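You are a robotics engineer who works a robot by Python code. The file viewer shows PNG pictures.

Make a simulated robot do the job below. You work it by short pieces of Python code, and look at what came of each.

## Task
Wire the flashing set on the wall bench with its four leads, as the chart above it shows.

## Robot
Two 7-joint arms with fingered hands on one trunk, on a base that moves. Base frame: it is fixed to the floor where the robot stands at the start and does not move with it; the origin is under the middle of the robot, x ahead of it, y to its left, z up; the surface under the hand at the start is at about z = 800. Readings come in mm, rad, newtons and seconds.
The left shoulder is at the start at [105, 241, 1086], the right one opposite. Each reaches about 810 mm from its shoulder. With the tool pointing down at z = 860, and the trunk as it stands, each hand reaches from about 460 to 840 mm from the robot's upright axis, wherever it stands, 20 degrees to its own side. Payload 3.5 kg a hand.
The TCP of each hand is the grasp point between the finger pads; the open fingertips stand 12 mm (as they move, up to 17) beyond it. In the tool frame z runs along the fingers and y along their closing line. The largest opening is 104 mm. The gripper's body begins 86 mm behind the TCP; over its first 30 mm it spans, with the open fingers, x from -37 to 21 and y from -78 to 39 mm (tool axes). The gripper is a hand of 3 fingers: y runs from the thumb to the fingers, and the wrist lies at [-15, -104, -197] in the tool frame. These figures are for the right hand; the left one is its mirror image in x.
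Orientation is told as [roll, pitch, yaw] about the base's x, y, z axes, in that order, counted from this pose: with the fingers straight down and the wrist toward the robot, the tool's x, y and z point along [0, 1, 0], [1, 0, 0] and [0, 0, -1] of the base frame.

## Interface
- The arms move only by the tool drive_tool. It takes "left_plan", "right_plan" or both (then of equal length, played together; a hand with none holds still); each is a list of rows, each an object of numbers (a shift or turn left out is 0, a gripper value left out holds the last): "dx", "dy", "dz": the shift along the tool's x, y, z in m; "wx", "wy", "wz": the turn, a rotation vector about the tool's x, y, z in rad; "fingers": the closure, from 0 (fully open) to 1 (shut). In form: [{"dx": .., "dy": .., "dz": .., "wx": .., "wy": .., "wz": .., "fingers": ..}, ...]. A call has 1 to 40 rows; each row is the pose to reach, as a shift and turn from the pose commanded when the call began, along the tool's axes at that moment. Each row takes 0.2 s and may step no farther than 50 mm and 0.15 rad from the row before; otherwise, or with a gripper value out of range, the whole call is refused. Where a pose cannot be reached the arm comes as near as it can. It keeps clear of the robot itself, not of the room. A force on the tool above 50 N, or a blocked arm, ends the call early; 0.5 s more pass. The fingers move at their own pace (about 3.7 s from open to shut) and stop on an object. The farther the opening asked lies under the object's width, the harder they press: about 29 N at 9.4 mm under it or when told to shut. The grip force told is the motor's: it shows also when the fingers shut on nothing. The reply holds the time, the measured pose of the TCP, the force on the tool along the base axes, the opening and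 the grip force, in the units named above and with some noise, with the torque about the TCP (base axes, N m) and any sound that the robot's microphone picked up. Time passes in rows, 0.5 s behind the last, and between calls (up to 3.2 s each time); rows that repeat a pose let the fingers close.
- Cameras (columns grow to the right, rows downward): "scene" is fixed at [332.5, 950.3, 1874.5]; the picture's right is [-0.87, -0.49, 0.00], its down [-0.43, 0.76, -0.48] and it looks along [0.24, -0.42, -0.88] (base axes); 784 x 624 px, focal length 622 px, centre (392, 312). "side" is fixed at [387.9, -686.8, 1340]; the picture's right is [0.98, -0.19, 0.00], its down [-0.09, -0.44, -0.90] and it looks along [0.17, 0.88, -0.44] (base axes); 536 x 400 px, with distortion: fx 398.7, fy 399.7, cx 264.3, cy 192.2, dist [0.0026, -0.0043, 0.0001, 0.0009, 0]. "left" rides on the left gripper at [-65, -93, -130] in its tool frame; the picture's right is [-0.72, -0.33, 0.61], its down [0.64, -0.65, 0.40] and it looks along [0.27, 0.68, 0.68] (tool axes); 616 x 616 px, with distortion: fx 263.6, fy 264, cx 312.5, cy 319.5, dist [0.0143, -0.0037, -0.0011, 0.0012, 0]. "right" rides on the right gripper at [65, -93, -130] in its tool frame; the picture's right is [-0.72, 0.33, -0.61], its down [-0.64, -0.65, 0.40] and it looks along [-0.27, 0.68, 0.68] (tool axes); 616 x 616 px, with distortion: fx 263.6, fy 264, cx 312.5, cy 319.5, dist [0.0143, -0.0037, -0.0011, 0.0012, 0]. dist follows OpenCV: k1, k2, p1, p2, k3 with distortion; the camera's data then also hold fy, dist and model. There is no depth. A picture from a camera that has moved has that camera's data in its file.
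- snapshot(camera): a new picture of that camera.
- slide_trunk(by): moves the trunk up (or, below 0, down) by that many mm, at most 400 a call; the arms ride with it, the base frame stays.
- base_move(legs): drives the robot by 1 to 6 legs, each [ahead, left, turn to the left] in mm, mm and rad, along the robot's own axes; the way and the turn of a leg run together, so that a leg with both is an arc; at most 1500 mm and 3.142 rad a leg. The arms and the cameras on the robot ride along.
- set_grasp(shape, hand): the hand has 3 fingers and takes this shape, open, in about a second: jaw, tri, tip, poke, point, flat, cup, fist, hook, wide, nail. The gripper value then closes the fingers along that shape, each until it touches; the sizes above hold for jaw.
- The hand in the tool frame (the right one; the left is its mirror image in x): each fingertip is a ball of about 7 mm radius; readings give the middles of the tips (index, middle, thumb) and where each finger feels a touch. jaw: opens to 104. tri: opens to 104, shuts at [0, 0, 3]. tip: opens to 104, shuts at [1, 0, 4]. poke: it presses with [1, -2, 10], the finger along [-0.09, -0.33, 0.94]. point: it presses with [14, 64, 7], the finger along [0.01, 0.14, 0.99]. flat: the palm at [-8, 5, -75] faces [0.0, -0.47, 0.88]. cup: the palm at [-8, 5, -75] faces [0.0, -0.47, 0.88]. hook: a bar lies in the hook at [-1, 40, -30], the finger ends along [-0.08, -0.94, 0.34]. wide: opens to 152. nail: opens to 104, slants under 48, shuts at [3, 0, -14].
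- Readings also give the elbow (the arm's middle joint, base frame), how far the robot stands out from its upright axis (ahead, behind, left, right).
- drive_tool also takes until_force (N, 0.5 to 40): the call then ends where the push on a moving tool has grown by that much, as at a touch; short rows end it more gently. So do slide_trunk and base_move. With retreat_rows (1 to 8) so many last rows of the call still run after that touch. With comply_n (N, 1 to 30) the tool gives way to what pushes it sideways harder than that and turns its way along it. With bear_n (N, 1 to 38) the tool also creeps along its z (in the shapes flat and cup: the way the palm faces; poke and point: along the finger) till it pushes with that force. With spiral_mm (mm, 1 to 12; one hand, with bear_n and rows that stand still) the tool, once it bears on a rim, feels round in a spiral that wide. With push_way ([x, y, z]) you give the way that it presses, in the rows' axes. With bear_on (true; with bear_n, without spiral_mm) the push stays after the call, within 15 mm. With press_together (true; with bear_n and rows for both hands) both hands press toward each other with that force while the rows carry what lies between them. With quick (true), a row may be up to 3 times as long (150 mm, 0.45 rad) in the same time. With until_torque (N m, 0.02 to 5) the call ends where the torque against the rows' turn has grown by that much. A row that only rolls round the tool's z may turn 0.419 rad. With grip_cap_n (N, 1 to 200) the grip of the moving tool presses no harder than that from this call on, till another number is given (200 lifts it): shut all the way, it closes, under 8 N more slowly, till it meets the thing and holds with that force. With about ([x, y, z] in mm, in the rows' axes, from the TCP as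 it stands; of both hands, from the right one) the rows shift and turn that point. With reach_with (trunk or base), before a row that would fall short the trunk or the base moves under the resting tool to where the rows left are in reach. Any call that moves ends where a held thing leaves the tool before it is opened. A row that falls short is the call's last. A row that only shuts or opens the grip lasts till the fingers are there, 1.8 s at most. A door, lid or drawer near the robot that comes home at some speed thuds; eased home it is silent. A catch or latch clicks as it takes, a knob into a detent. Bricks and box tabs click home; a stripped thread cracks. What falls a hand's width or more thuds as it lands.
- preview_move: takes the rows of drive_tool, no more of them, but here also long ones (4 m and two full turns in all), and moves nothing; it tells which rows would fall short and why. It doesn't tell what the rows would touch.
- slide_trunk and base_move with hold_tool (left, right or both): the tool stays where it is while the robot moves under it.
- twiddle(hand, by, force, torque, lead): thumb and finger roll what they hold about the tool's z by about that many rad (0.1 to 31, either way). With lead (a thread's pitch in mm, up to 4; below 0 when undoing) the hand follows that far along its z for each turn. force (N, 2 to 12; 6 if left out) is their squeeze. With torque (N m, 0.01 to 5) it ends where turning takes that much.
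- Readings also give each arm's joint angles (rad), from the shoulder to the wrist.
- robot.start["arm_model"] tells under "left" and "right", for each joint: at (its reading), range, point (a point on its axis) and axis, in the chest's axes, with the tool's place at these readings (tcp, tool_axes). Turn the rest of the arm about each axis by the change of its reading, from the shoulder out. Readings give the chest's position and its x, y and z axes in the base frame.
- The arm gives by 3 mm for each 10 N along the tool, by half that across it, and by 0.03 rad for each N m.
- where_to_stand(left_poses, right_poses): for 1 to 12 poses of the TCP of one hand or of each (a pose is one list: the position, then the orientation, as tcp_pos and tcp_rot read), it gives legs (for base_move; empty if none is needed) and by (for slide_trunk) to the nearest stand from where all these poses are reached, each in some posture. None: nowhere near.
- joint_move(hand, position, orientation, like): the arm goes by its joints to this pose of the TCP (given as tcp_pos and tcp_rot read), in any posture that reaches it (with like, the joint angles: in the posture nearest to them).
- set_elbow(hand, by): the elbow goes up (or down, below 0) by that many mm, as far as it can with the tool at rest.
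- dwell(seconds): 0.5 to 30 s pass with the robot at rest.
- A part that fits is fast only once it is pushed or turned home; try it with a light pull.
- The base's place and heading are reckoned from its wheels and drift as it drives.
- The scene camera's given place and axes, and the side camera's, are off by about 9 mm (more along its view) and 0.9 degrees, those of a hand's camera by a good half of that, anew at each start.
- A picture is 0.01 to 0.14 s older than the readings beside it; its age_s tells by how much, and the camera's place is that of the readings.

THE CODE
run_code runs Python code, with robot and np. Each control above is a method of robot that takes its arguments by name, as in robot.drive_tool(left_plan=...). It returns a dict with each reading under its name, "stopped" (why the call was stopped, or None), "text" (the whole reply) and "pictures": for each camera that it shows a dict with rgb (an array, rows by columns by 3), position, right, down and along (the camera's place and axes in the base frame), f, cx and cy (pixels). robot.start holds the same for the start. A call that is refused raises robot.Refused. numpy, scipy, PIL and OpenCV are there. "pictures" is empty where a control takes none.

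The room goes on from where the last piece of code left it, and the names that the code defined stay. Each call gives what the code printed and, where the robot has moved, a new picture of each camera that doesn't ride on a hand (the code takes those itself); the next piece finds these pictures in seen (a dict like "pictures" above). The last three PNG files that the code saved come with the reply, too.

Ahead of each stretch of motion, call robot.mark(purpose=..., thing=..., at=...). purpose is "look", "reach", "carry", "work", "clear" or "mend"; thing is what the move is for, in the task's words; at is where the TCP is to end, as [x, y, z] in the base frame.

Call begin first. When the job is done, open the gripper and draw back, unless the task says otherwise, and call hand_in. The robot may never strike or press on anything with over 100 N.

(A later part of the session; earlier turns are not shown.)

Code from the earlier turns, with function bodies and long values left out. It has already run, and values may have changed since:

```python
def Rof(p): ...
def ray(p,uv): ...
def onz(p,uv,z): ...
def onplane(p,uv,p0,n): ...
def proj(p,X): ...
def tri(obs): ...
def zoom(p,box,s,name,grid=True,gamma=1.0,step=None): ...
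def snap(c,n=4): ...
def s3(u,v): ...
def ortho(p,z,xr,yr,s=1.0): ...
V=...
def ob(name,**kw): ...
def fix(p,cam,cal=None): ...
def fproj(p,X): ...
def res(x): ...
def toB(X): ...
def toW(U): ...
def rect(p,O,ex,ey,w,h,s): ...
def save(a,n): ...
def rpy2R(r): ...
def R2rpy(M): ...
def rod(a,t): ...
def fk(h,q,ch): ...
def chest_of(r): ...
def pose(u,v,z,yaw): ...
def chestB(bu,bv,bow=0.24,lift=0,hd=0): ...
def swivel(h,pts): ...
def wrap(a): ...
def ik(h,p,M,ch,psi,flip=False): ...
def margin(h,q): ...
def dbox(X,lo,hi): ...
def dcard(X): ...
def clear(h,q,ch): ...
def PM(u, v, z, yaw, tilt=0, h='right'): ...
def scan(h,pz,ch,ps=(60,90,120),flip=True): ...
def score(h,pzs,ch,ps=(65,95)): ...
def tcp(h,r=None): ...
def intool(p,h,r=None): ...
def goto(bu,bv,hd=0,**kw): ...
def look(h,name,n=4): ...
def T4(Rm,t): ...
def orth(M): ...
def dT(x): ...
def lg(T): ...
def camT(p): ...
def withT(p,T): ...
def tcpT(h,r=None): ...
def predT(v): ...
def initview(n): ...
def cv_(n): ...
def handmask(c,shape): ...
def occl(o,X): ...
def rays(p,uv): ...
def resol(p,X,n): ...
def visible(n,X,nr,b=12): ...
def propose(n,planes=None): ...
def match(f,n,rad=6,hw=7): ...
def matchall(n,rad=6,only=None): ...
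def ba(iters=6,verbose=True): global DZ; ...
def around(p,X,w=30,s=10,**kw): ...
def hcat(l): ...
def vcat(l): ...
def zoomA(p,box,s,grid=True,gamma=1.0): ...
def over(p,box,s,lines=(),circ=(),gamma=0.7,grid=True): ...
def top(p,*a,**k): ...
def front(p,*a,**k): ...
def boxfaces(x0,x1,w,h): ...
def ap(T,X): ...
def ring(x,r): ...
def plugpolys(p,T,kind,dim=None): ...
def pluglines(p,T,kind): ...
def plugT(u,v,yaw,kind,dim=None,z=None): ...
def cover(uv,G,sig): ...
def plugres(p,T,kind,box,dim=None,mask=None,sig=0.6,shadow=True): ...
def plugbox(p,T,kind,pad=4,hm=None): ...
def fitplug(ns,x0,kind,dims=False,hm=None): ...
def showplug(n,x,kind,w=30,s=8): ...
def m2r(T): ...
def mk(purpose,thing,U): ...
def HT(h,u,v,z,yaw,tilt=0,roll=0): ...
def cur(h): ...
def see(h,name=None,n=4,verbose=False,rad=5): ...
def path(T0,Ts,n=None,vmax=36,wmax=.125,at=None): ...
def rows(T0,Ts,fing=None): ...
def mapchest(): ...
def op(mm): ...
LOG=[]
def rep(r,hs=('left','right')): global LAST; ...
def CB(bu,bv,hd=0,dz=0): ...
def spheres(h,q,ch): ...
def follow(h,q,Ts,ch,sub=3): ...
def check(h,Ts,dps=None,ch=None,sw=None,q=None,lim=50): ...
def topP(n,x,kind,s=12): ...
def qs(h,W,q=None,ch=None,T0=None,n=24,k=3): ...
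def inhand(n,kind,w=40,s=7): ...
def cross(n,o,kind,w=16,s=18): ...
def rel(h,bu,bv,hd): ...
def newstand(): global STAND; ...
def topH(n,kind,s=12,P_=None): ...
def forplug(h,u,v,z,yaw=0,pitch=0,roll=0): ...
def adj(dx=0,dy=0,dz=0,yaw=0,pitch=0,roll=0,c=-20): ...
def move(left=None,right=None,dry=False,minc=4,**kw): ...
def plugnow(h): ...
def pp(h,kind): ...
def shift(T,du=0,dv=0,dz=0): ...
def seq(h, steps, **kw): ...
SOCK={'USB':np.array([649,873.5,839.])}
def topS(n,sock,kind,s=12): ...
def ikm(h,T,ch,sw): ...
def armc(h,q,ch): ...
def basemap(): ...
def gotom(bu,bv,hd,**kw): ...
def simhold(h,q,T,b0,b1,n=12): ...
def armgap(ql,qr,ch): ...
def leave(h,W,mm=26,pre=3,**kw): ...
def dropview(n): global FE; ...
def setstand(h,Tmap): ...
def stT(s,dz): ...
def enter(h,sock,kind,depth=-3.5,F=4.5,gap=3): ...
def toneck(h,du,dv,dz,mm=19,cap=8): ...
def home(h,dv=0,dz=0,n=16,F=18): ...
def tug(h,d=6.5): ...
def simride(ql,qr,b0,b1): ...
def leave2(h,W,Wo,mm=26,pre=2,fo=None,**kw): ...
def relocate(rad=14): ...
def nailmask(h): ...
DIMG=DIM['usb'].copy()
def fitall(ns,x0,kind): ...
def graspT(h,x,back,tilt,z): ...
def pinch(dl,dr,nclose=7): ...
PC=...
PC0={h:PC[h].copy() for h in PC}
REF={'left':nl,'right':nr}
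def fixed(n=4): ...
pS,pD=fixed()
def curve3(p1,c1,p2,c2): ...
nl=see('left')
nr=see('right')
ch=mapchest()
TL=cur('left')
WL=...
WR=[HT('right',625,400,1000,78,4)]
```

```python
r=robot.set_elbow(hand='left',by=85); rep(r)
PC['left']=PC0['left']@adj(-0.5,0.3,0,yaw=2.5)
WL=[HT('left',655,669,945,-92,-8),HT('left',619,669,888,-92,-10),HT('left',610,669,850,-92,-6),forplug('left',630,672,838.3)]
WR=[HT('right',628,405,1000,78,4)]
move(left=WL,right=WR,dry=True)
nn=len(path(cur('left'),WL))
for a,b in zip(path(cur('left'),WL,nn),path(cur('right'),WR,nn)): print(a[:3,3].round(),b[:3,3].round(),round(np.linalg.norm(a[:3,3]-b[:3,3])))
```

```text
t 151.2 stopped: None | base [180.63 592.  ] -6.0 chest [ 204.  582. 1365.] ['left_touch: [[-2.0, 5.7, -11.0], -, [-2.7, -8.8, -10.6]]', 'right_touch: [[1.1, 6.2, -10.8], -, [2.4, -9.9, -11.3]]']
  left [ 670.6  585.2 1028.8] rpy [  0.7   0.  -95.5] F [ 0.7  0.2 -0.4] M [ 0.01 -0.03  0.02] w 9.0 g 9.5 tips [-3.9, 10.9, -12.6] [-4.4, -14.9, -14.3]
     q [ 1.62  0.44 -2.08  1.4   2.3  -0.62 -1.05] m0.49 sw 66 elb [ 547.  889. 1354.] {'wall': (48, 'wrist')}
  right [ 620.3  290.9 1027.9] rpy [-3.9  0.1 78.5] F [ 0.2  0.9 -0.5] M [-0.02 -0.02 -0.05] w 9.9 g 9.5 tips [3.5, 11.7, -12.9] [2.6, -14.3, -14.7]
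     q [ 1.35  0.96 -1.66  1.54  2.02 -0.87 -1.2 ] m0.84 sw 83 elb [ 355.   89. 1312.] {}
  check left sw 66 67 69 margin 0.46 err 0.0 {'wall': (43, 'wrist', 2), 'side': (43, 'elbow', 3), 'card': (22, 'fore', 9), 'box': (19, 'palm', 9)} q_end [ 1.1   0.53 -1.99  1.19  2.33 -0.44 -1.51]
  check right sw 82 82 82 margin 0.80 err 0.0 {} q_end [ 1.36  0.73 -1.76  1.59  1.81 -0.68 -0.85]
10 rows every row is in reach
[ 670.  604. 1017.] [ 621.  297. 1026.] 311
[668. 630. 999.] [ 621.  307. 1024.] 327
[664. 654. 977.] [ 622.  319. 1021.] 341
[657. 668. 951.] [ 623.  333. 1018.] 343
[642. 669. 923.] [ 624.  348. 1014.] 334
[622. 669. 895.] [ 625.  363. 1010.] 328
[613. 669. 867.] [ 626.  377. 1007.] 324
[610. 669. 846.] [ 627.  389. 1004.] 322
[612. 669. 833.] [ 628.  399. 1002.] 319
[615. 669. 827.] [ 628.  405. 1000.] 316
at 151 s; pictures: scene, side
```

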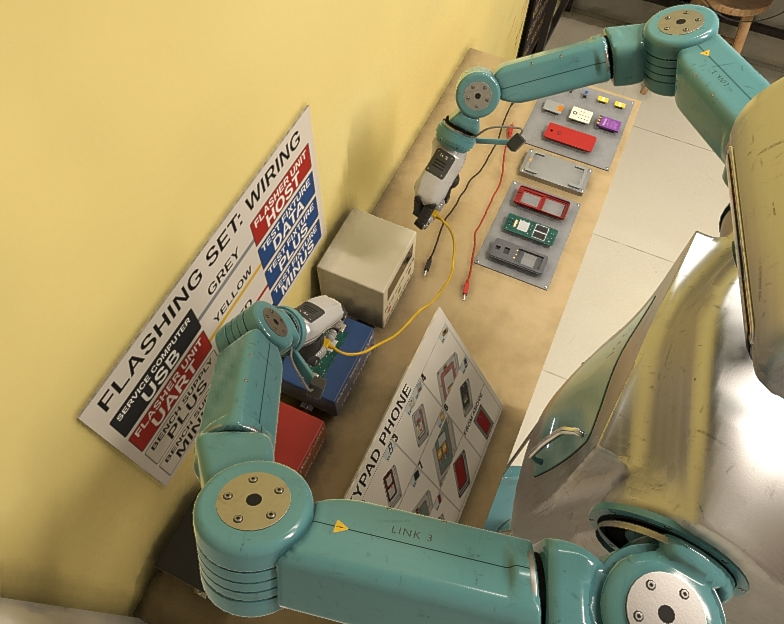

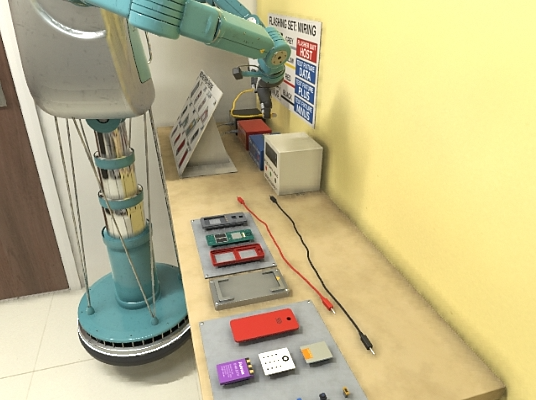

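```python
WR=[HT('right',634,378,1020,76,4),HT('right',640,412,1000,74,4)]
print([round(np.linalg.norm(a[:3,3]-b[:3,3])) for a,b in zip(path(cur('left'),WL,13),path(cur('right'),WR,13))])
r=move(left=WL,right=WR,n=13,hold=1)
nl=see('left'); nr=see('right'); pp('left','usb')
save(hcat([V[nl]['p']['rgb'],V[nr]['p']['rgb']]),'/tmp/a.png')
save(vcat([hcat([topH(REF['left'],'usb'),topH(nl,'usb')]),front(cv_(nl),740,560,u=649.9,s=7,gamma=.5,st=10)]),'/tmp/b.png')
```

```text
[305, 315, 325, 332, 333, 327, 321, 318, 318, 317, 315, 313, 311]
t 155.1 stopped: None | base [180.63 592.  ] -6.0 chest [ 203.  582. 1361.] ['left_touch: [[-1.1, 5.8, -10.3], -, [-1.0, -9.8, -10.4]]', 'right_touch: [[2.2, 6.3, -11.1], -, [1.4, -9.1, -12.2]]']
  left [613.1 667.3 825.1] rpy [  1.   -0.4 -93.8] F [ 0.4  0.6 -0.2] M [ 0.    0.02 -0.01] w 8.5 g 10.2 tips [-3.9, 10.9, -12.6] [-2.3, -14.2, -15.5]
     q [ 1.08  0.54 -1.94  1.2   2.24 -0.46 -1.46] m0.62 sw 72 elb [ 496.  922. 1214.] {'card': (18, 'fore'), 'side': (49, 'elbow'), 'box': (18, 'palm')}
  right [639.6 410.7 999.4] rpy [-4.1  0.1 74. ] F [0.2 0.6 0.6] M [-0.04 -0.01 -0.03] w 9.8 g 9.7 tips [3.5, 11.7, -12.9] [2.6, -14.3, -14.7]
     q [ 1.36  0.7  -1.75  1.57  1.75 -0.66 -0.74] m0.82 sw 83 elb [ 412.  141. 1294.] {}
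L58 matched 27 new 4 kin [-0.5 -0.3 -0.1 -0.4 -0.4 -0.5] tcp [613.25 666.7  825.6 ] [  1.   -0.4 -93.7]
R59 matched 103 new 1 kin [ 0.4 -0.3 -0.4 -0.2 -0.6  0.6] tcp [639.51 410.35 999.92] [-4.   0.1 74. ]
  shoulder [628.37 669.4  837.28] tip [640.37 669.37 837.28] rpy [-0.2  0.  -0.1]
at 155 s; pictures: scene, side, a.png, b.png
```

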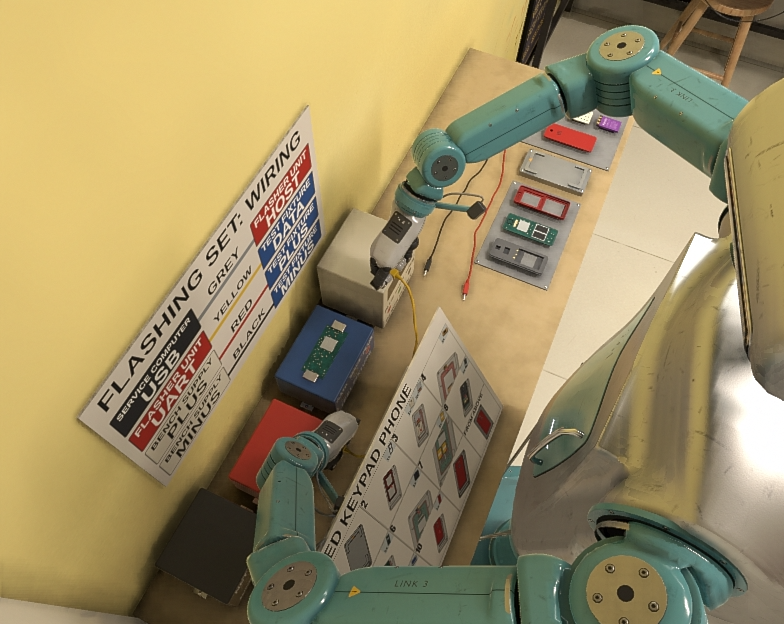

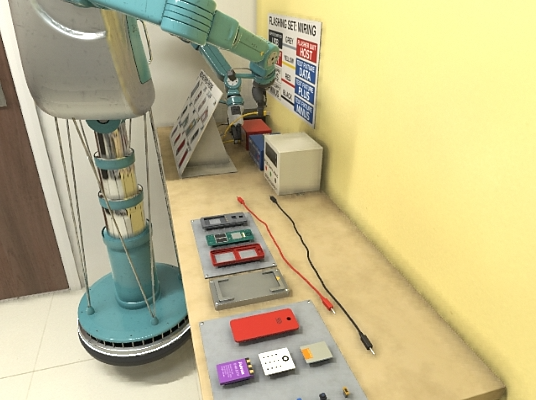

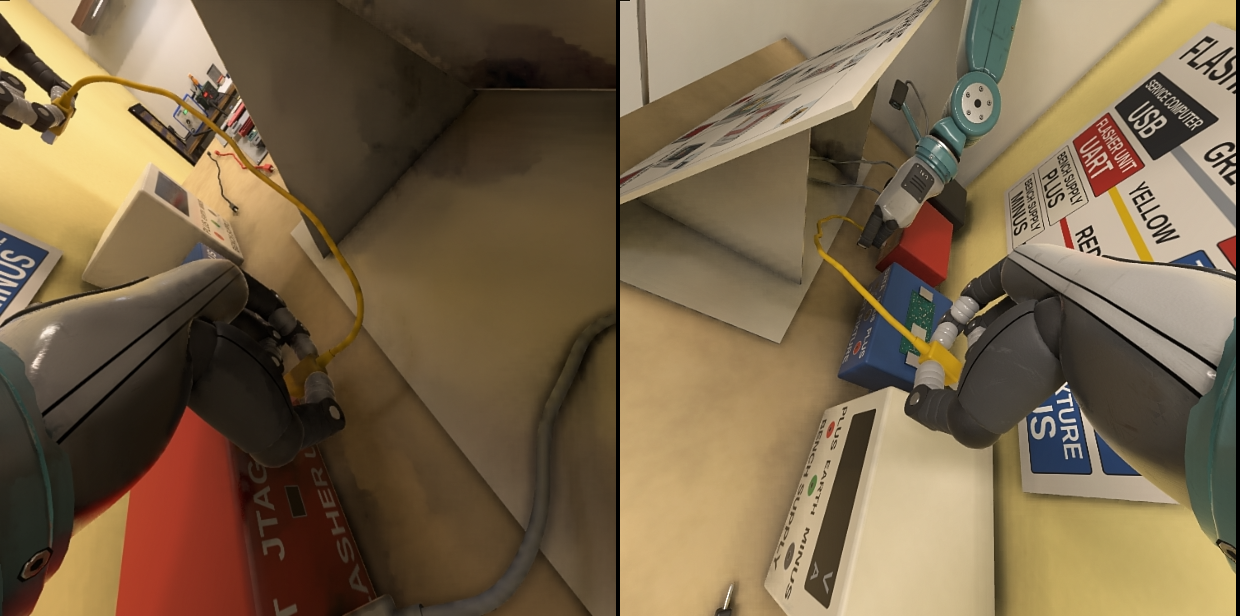

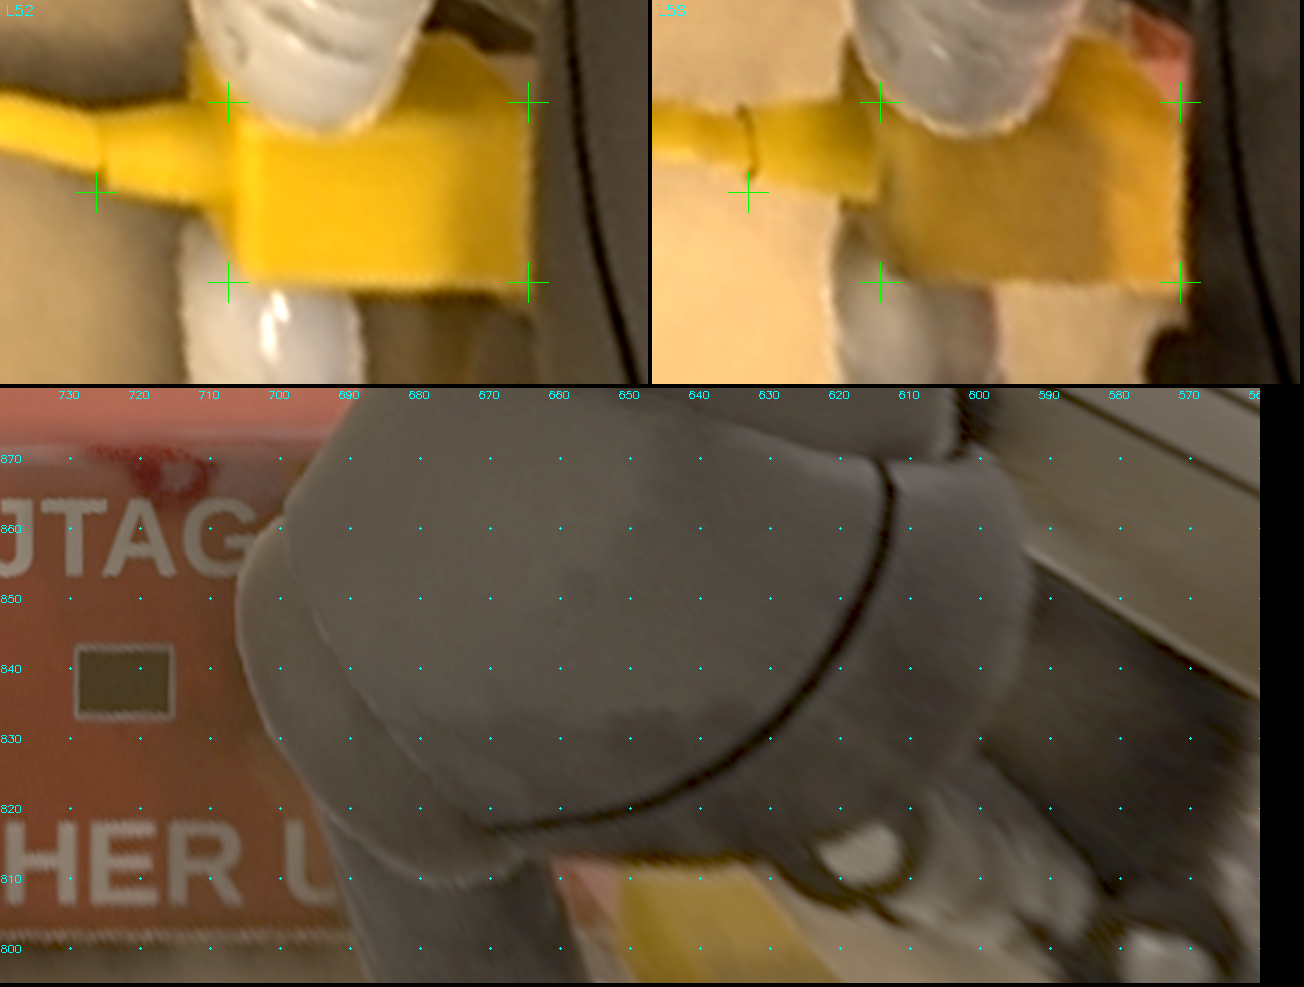

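```python
SOCK['UART']=np.array([649.9,672.2,838.1])
PC['right']=PC0['right']@adj(-0.7,-0.7,0,yaw=3.5)
save(vcat([hcat([cross(nr,nl,'usb'),cross(nl,nr,'usb',w=32,s=9)]),hcat([topH(nr,'usb'),inhand(nl,'usb',35,8)])]),'/tmp/b.png')
```

```text
at 155 s; pictures: b.png
```

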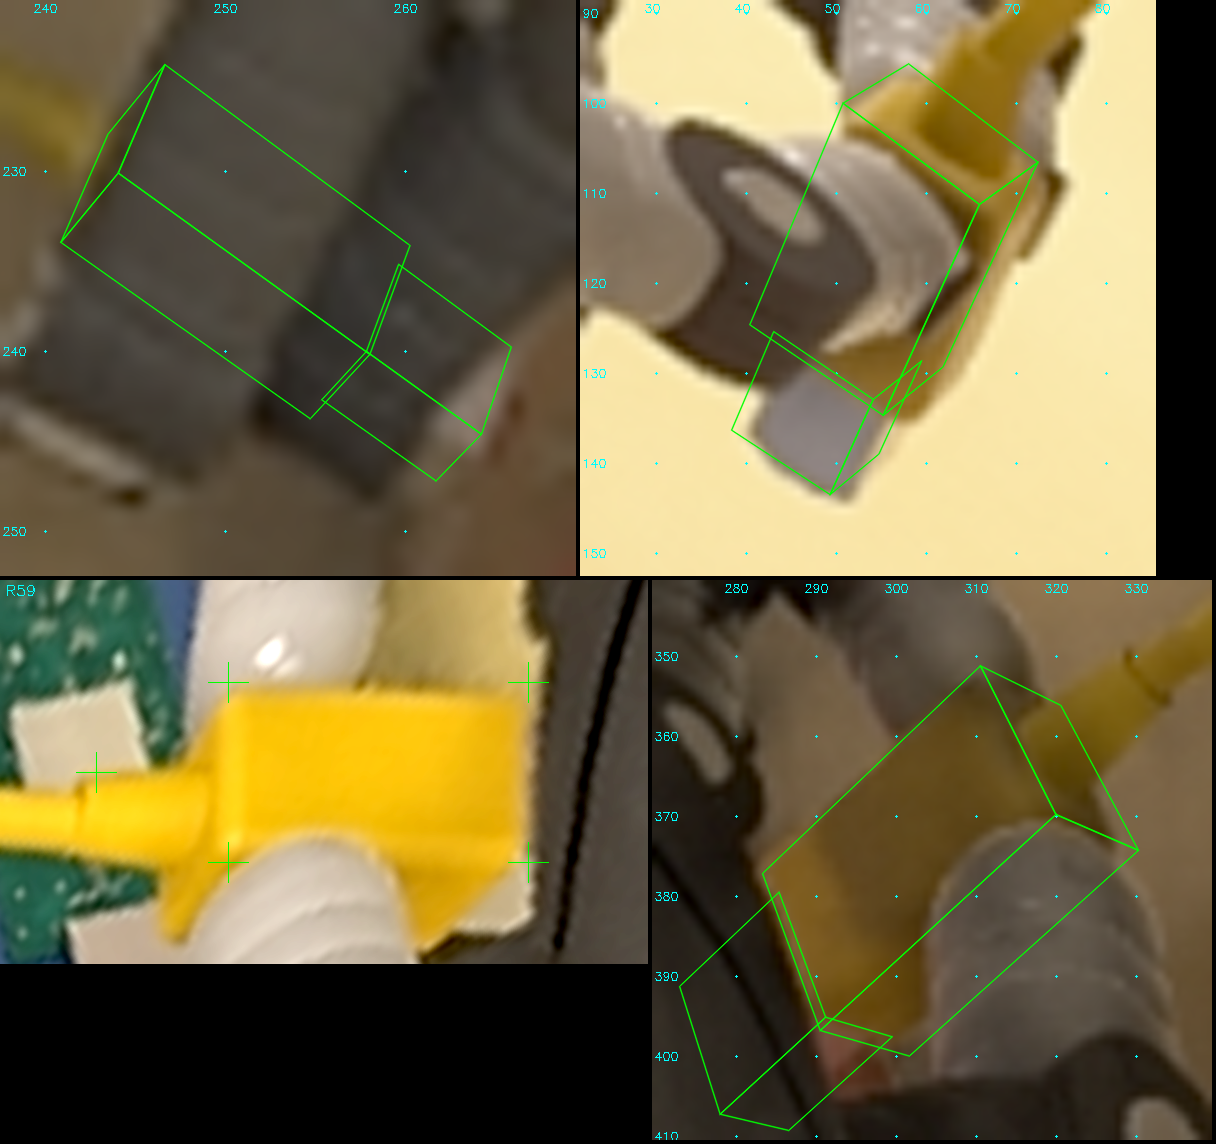

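```python
PC['left']=PC0['left']@adj(-0.5,0.3,-0.2,yaw=2.3)
mk('work','yellow lead plug into flasher UART',[634,669,826])
r=enter('left','UART','usb',depth=-2.5); pp('left','usb')
nl=see('left'); pp('left','usb'); nr=see('right')
save(vcat([hcat([topH(nl,'usb'),topS(nl,'UART','usb')]),hcat([cross(nr,nl,'usb',w=24,s=12),inhand(nl,'usb',45,6)])]),'/tmp/b.png')
```

```text
t 157.0 stopped: stopped in row 7 (left hand): the force on the tool changed by as much as was asked; the commanded pose now lies on the row's line, as far along as the tool got | base [180.63 592.  ] -6.0 chest [ 203.  581. 1361.] ['left_touch: [[-1.6, 6.0, -11.4], -, [-1.3, -8.7, -12.4]]', 'right_touch: [[2.0, 5.5, -10.7], -, [2.6, -9.4, -11.7]]', "stopped in row 7 (left hand): the force on the tool changed by as much as was asked; the commanded pose now lies on the row's line, as far along as the tool got"]
  left [621.  668.9 826.4] rpy [  0.8   0.1 -93.3] F [-1.5  0.2 -0.2] M [ 0.01 -0.03  0.01] w 8.5 g 10.1 tips [-3.9, 10.9, -12.6] [-2.3, -14.2, -15.5]
     q [ 1.08  0.53 -1.93  1.17  2.24 -0.48 -1.45] m0.62 sw 72 elb [ 497.  919. 1214.] {'card': (22, 'fore'), 'side': (52, 'elbow'), 'box': (13, 'palm')}
  shoulder [636.15 671.52 837.86] tip [648.15 671.54 837.84] rpy [0.4 0.1 0.1]
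L60 matched 26 new 1 kin [-0.2 -0.6 -0.   0.7 -0.2 -0.5] tcp [620.57 668.24 826.8 ] [  0.8   0.1 -93.3]
  shoulder [635.68 670.87 838.28] tip [647.68 670.9  838.26] rpy [0.3 0.1 0.1]
R61 matched 102 new 1 kin [ 0.3  0.2 -0.5 -0.1 -0.4 -0.5] tcp [638.89 409.79 999.92] [-4.   0.1 74.1]
at 157 s; pictures: scene, side, b.png
```

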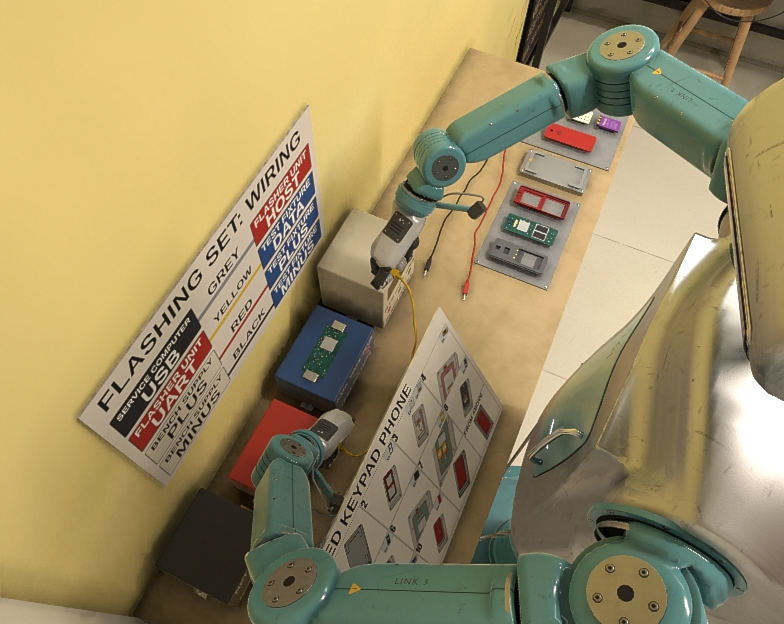

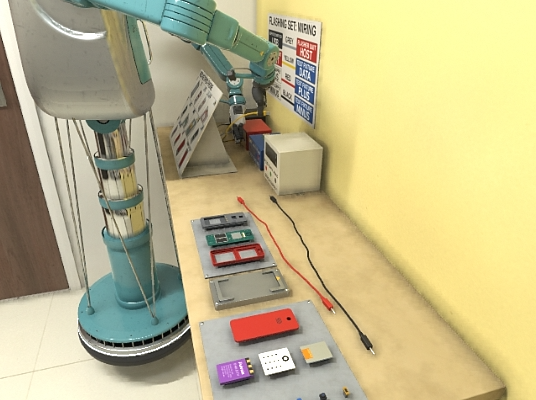

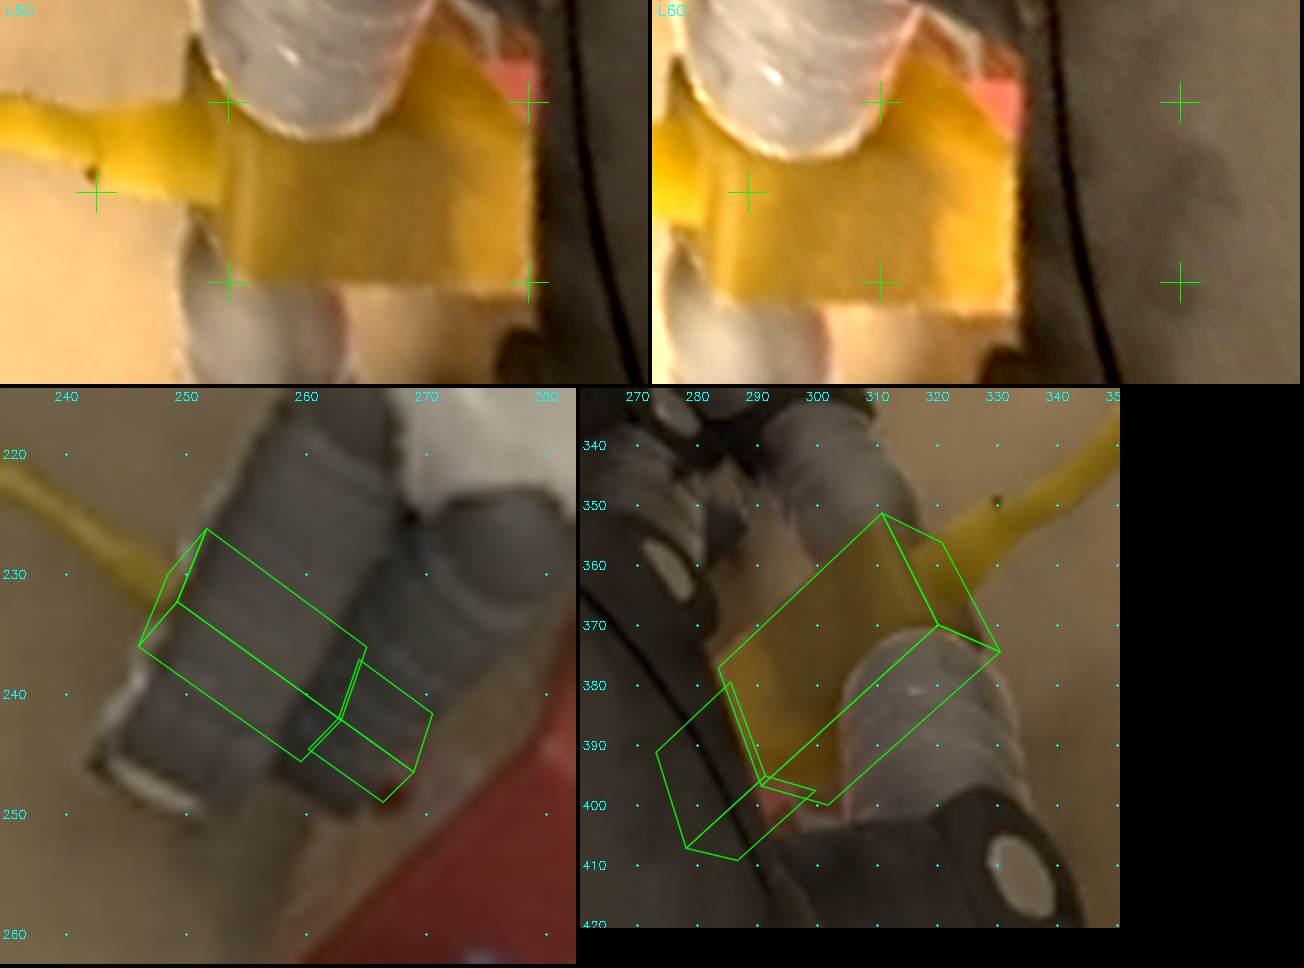

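```python
V[nl]['p']['rgb']=snap('left',24)['rgb']; V[nr]['p']['rgb']=snap('right',24)['rgb']
def big(n,box,s,lines=(),g=.6):
    p=cv_(n); x0,y0,x1,y1=box; a=p['rgb'].astype(float); lo,hi=np.percentile(a[y0:y1,x0:x1],[.5,99.7]); q=dict(p,rgb=(np.clip((a-lo)/(hi-lo),0,1)*255).astype(np.uint8)); return over(q,box,s,lines=lines,gamma=g)
def socklines(s,w=13.6,hh=10): return [[s+np.array([0,a*w/2,b*hh/2]) for a,b in((-1,-1),(1,-1),(1,1),(-1,1),(-1,-1))]]
save(vcat([hcat([big('L58',(270,335,345,415),8,socklines(SOCK['UART'])),big(nl,(270,335,345,415),8,socklines(SOCK['UART']))]),hcat([big('R59',(235,215,285,260),12,socklines(SOCK['UART'])),big(nr,(235,215,285,260),12,socklines(SOCK['UART']))])]),'/tmp/b.png')
save(front(cv_(nl),740,640,u=649.9,s=10,gamma=.5,st=10),'/tmp/a.png')
```

```text
at 157 s; pictures: b.png, a.png
```

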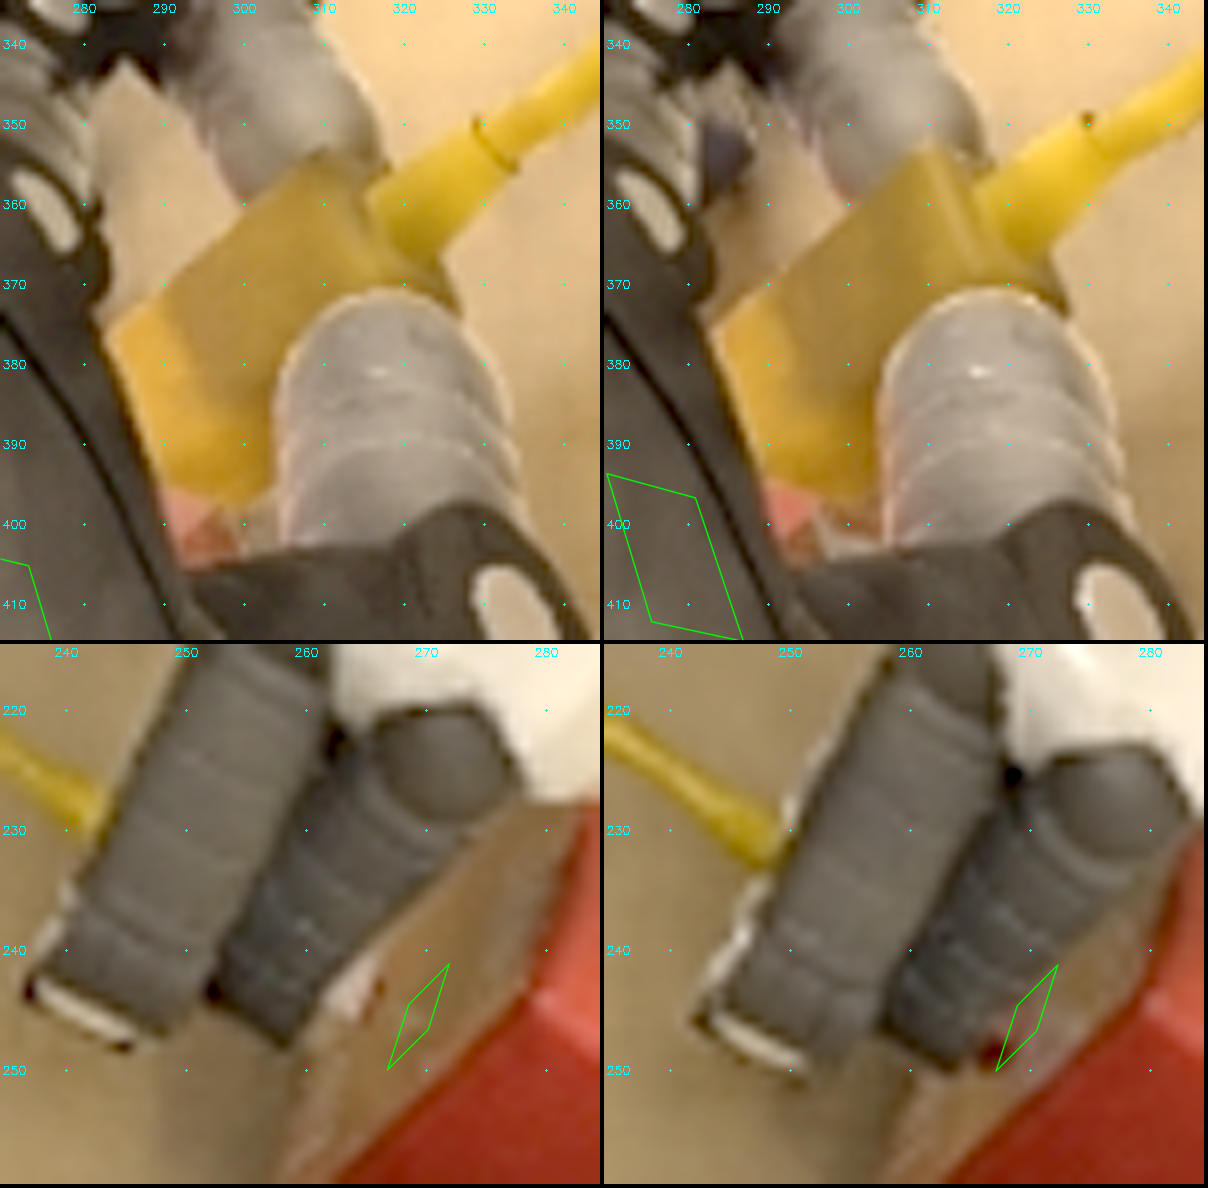

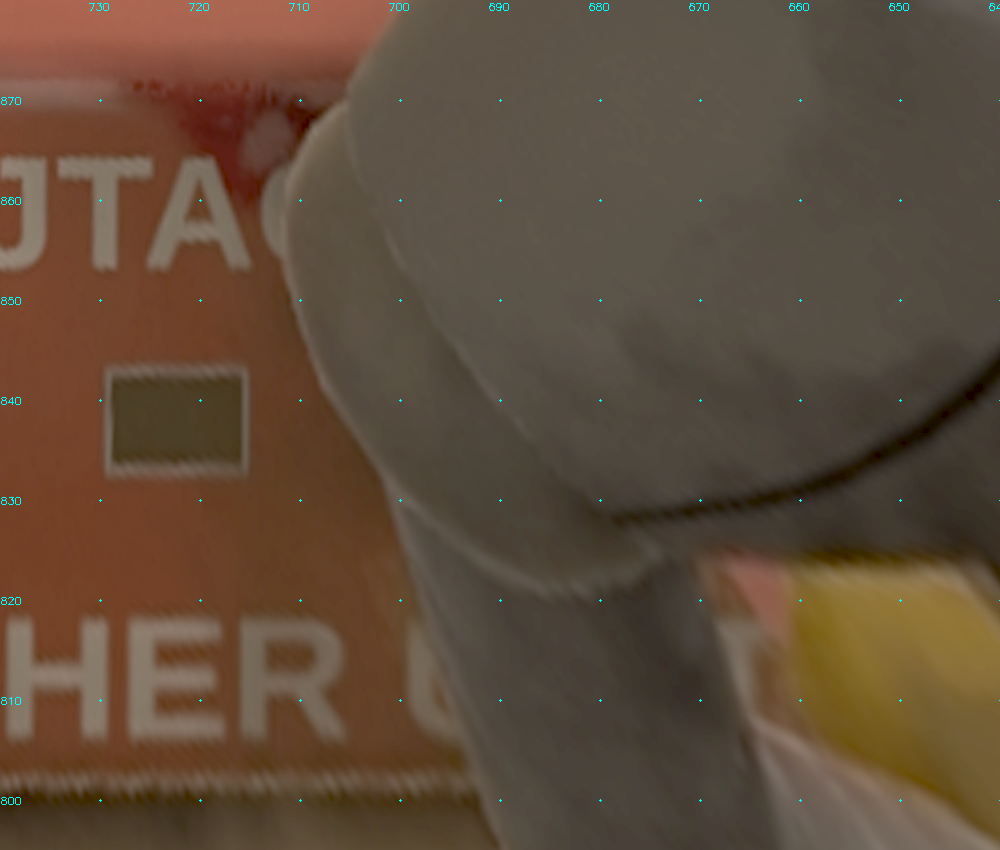

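```python
PC['left']=PC0['left']@adj(-0.7,0.1,-0.1,yaw=0.3,pitch=-0.5)
pp('left','usb')
r=enter('left','UART','usb',depth=-2.5,gap=3.5); pp('left','usb')
nl=see('left'); pp('left','usb')
save(hcat([topH(nl,'usb'),topS(nl,'UART','usb')]),'/tmp/b.png')
```

```text
shoulder [635.46 669.99 838.58] tip [647.45 669.59 838.66] rpy [ 0.3 -0.4 -1.9]
t 159.1 stopped: stopped in row 8 (left hand): the force on the tool changed by as much as was asked; the commanded pose now lies on the row's line, as far along as the tool got | base [180.63 592.  ] -6.0 chest [ 202.  582. 1362.] ['left_touch: [[-0.6, 5.7, -10.0], -, [-0.1, -9.1, -11.0]]', 'right_touch: [[1.6, 6.1, -10.8], -, [2.2, -9.6, -13.2]]', "stopped in row 8 (left hand): the force on the tool changed by as much as was asked; the commanded pose now lies on the row's line, as far along as the tool got"]
  left [620.2 670.8 827.6] rpy [  0.6  -0.6 -91.4] F [-1.5 -0.8 -1.1] M [ 0.    0.04 -0.01] w 8.4 g 10.0 tips [-3.9, 10.9, -12.6] [-2.3, -14.2, -15.5]
     q [ 1.07  0.55 -1.92  1.19  2.24 -0.47 -1.44] m0.62 sw 73 elb [ 494.  924. 1215.] {'card': (20, 'fore'), 'side': (47, 'elbow'), 'box': (15, 'palm')}
  shoulder [635.08 673.14 839.31] tip [647.08 673.13 839.33] rpy [-0.4 -0.1 -0. ]
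L62 matched 30 new 1 kin [-0.6 -0.5  0.6 -0.3  0.4 -0.3] tcp [620.42 669.77 827.74] [  0.6  -0.6 -91.4]
  shoulder [635.3  672.11 839.44] tip [647.3  672.11 839.46] rpy [-0.4 -0.1 -0. ]
at 159 s; pictures: scene, side, b.png
```

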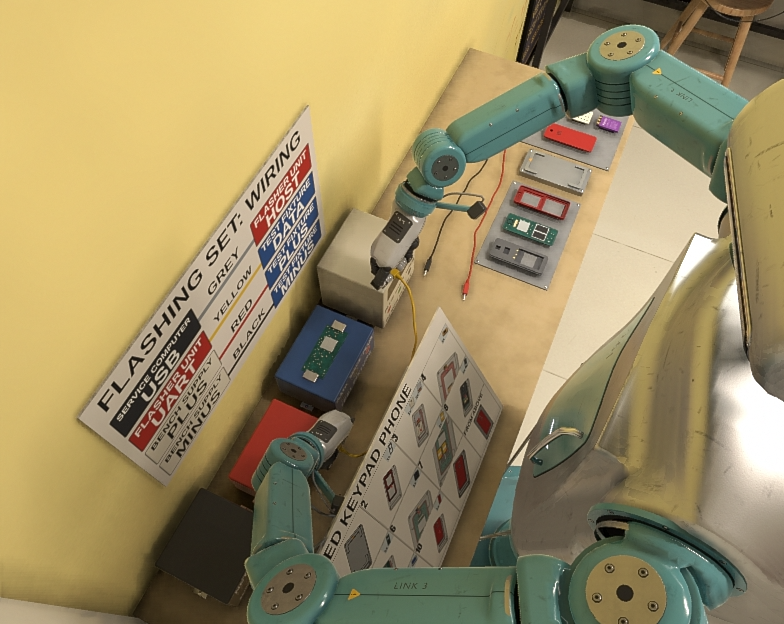

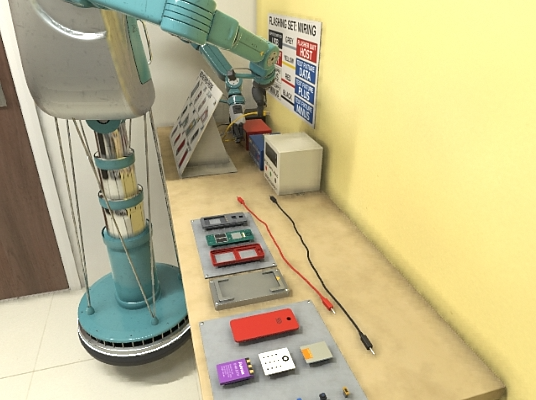

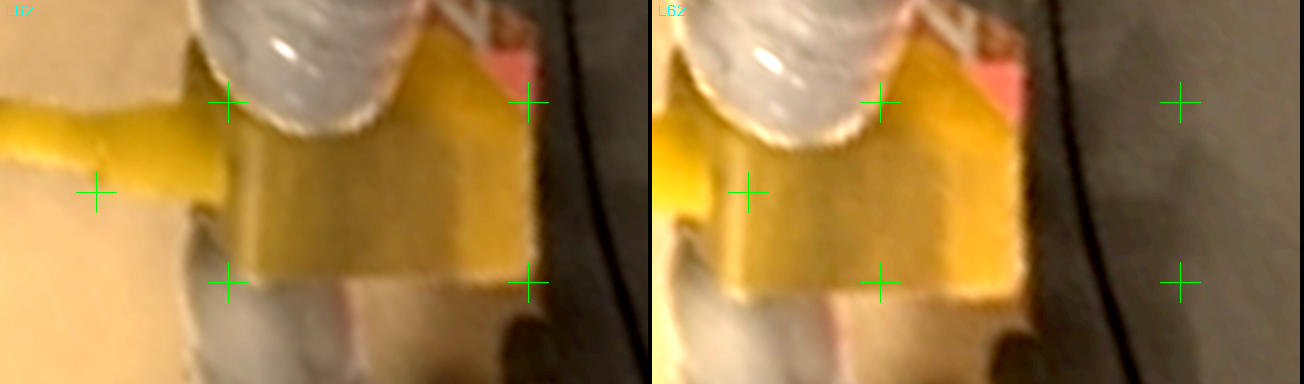

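```python
print(DIMG)
for n in V:
    p=cv_(n); uv=fproj(p,SOCK['UART']); d=SOCK['UART']-p['position']
    if (uv>0).all() and (uv<616).all() and d@p['along']>0 and np.linalg.norm(d)<420: print(n,uv.round(),d.round())
for r_ in LOG:
    if r_['stopped']: print(r_['time'],r_['stopped'][:40],toB(r_['left_contact_force']).round(1),toB(r_['right_contact_force']).round(1))
```

```text
[24.5 15.3  8.  12.  12.   4.5]
L22 [288. 298.] [ 110. -246. -181.]
R23 [255. 317.] [ 112.  224. -302.]
L24 [237. 256.] [ 111. -289. -117.]
R25 [248. 342.] [ 118.  166. -287.]
L26 [237. 255.] [ 110. -289. -117.]
R27 [263. 353.] [  54.  172. -286.]
L28 [240. 255.] [ 102. -293. -114.]
L29 [240. 254.] [  98. -293. -115.]
R30 [263. 353.] [  54.  171. -286.]
L31 [243. 250.] [  91. -293. -115.]
R32 [263. 353.] [  55.  171. -286.]
L33 [234. 264.] [ 112. -291. -115.]
L34 [233. 263.] [ 113. -295. -113.]
L35 [236. 257.] [ 104. -293. -112.]
L36 [237. 259.] [ 106. -292. -113.]
R37 [262. 352.] [  54.  173. -286.]
R39 [298. 468.] [  74.   54. -186.]
R41 [297. 612.] [ 111.   -8. -113.]
R42 [282. 607.] [ 101.   -9. -112.]
R43 [274. 603.] [  97.   -8. -112.]
R44 [308. 614.] [ 113.   -8. -110.]
L56 [510. 491.] [  39.   -8. -322.]
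L58 [270. 413.] [ 100.  -91. -118.]
L60 [278. 404.] [  93.  -91. -120.]
L62 [278. 401.] [  95.  -91. -120.]
18.6 stopped in row 10 (right hand): the forc [ 0.1 -0.1 -0.2] [-0.5  0.6 -1.2]
31.6 stopped in row 12 (right hand): the forc [ 0.   0.  -0.8] [-0.5  0.   2.7]
45.8 stopped in row 6 (left hand): the force  [-0.7 -0.   1.7] [-0.2  0.5 -0.7]
68.0 stopped in row 9 (left hand): the force  [-0.3 -0.1 -0.2] [ 0.4  0.2 -0.5]
70.3 stopped in row 7 (left hand): the force  [-1.8  1.7  0.6] [-0.3  0.2 -0.3]
83.5 stopped in row 16 (left hand): the force [-4.4 -1.6  0. ] [ 0.2 -0.3 -0.5]
114.0 stopped in row 12 (right hand): the forc [-0.1 -0.6  0.7] [-1.   0.9 -0.2]
122.2 stopped in row 17 (right hand): the forc [ 0.3 -0.1 -0.1] [-4.9 -3.1  1. ]
157.0 stopped in row 7 (left hand): the force  [-1.5  0.2 -0.2] [ 0.2 -0.3 -0.2]
159.1 stopped in row 8 (left hand): the force  [-1.5 -0.8 -1.1] [-0.2  0.5  0. ]
at 159 s; pictures: none, as the robot has not moved
```

```python
save(vcat([front(cv_(n),790,640,u=649.9,z1=870,z0=820,s=8,gamma=.55,st=10) for n in ('R39','R43','L62')]),'/tmp/a.png')
def tH(n,h,P_,s=11,zo=0):
    T=V[n]['T']@P_; a=rect(cv_(n),ap(T,[-40,16,zo]),T[:3,0],-T[:3,1],62,32,s).astype(float); lo,hi=np.percentile(a,[1,99]); a=(np.clip((a-lo)/(hi-lo),0,1)**.8*255).astype(np.uint8).copy(); return a
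TL_=V['L52']['T']@PC0['left']; TR_=V['R53']['T']@PC0['right']
save(vcat([hcat([around(cv_(n),ap(T,[-4,0,0]),32,9,lines=pluglines(cv_(n),T,'usb')) for n,T in ns]) for ns in ((('L48',TL_),('L50',TL_)),(('R49',TR_),('R51',TR_)))]),'/tmp/b.png')
```

```text
at 159 s; pictures: a.png, b.png
```

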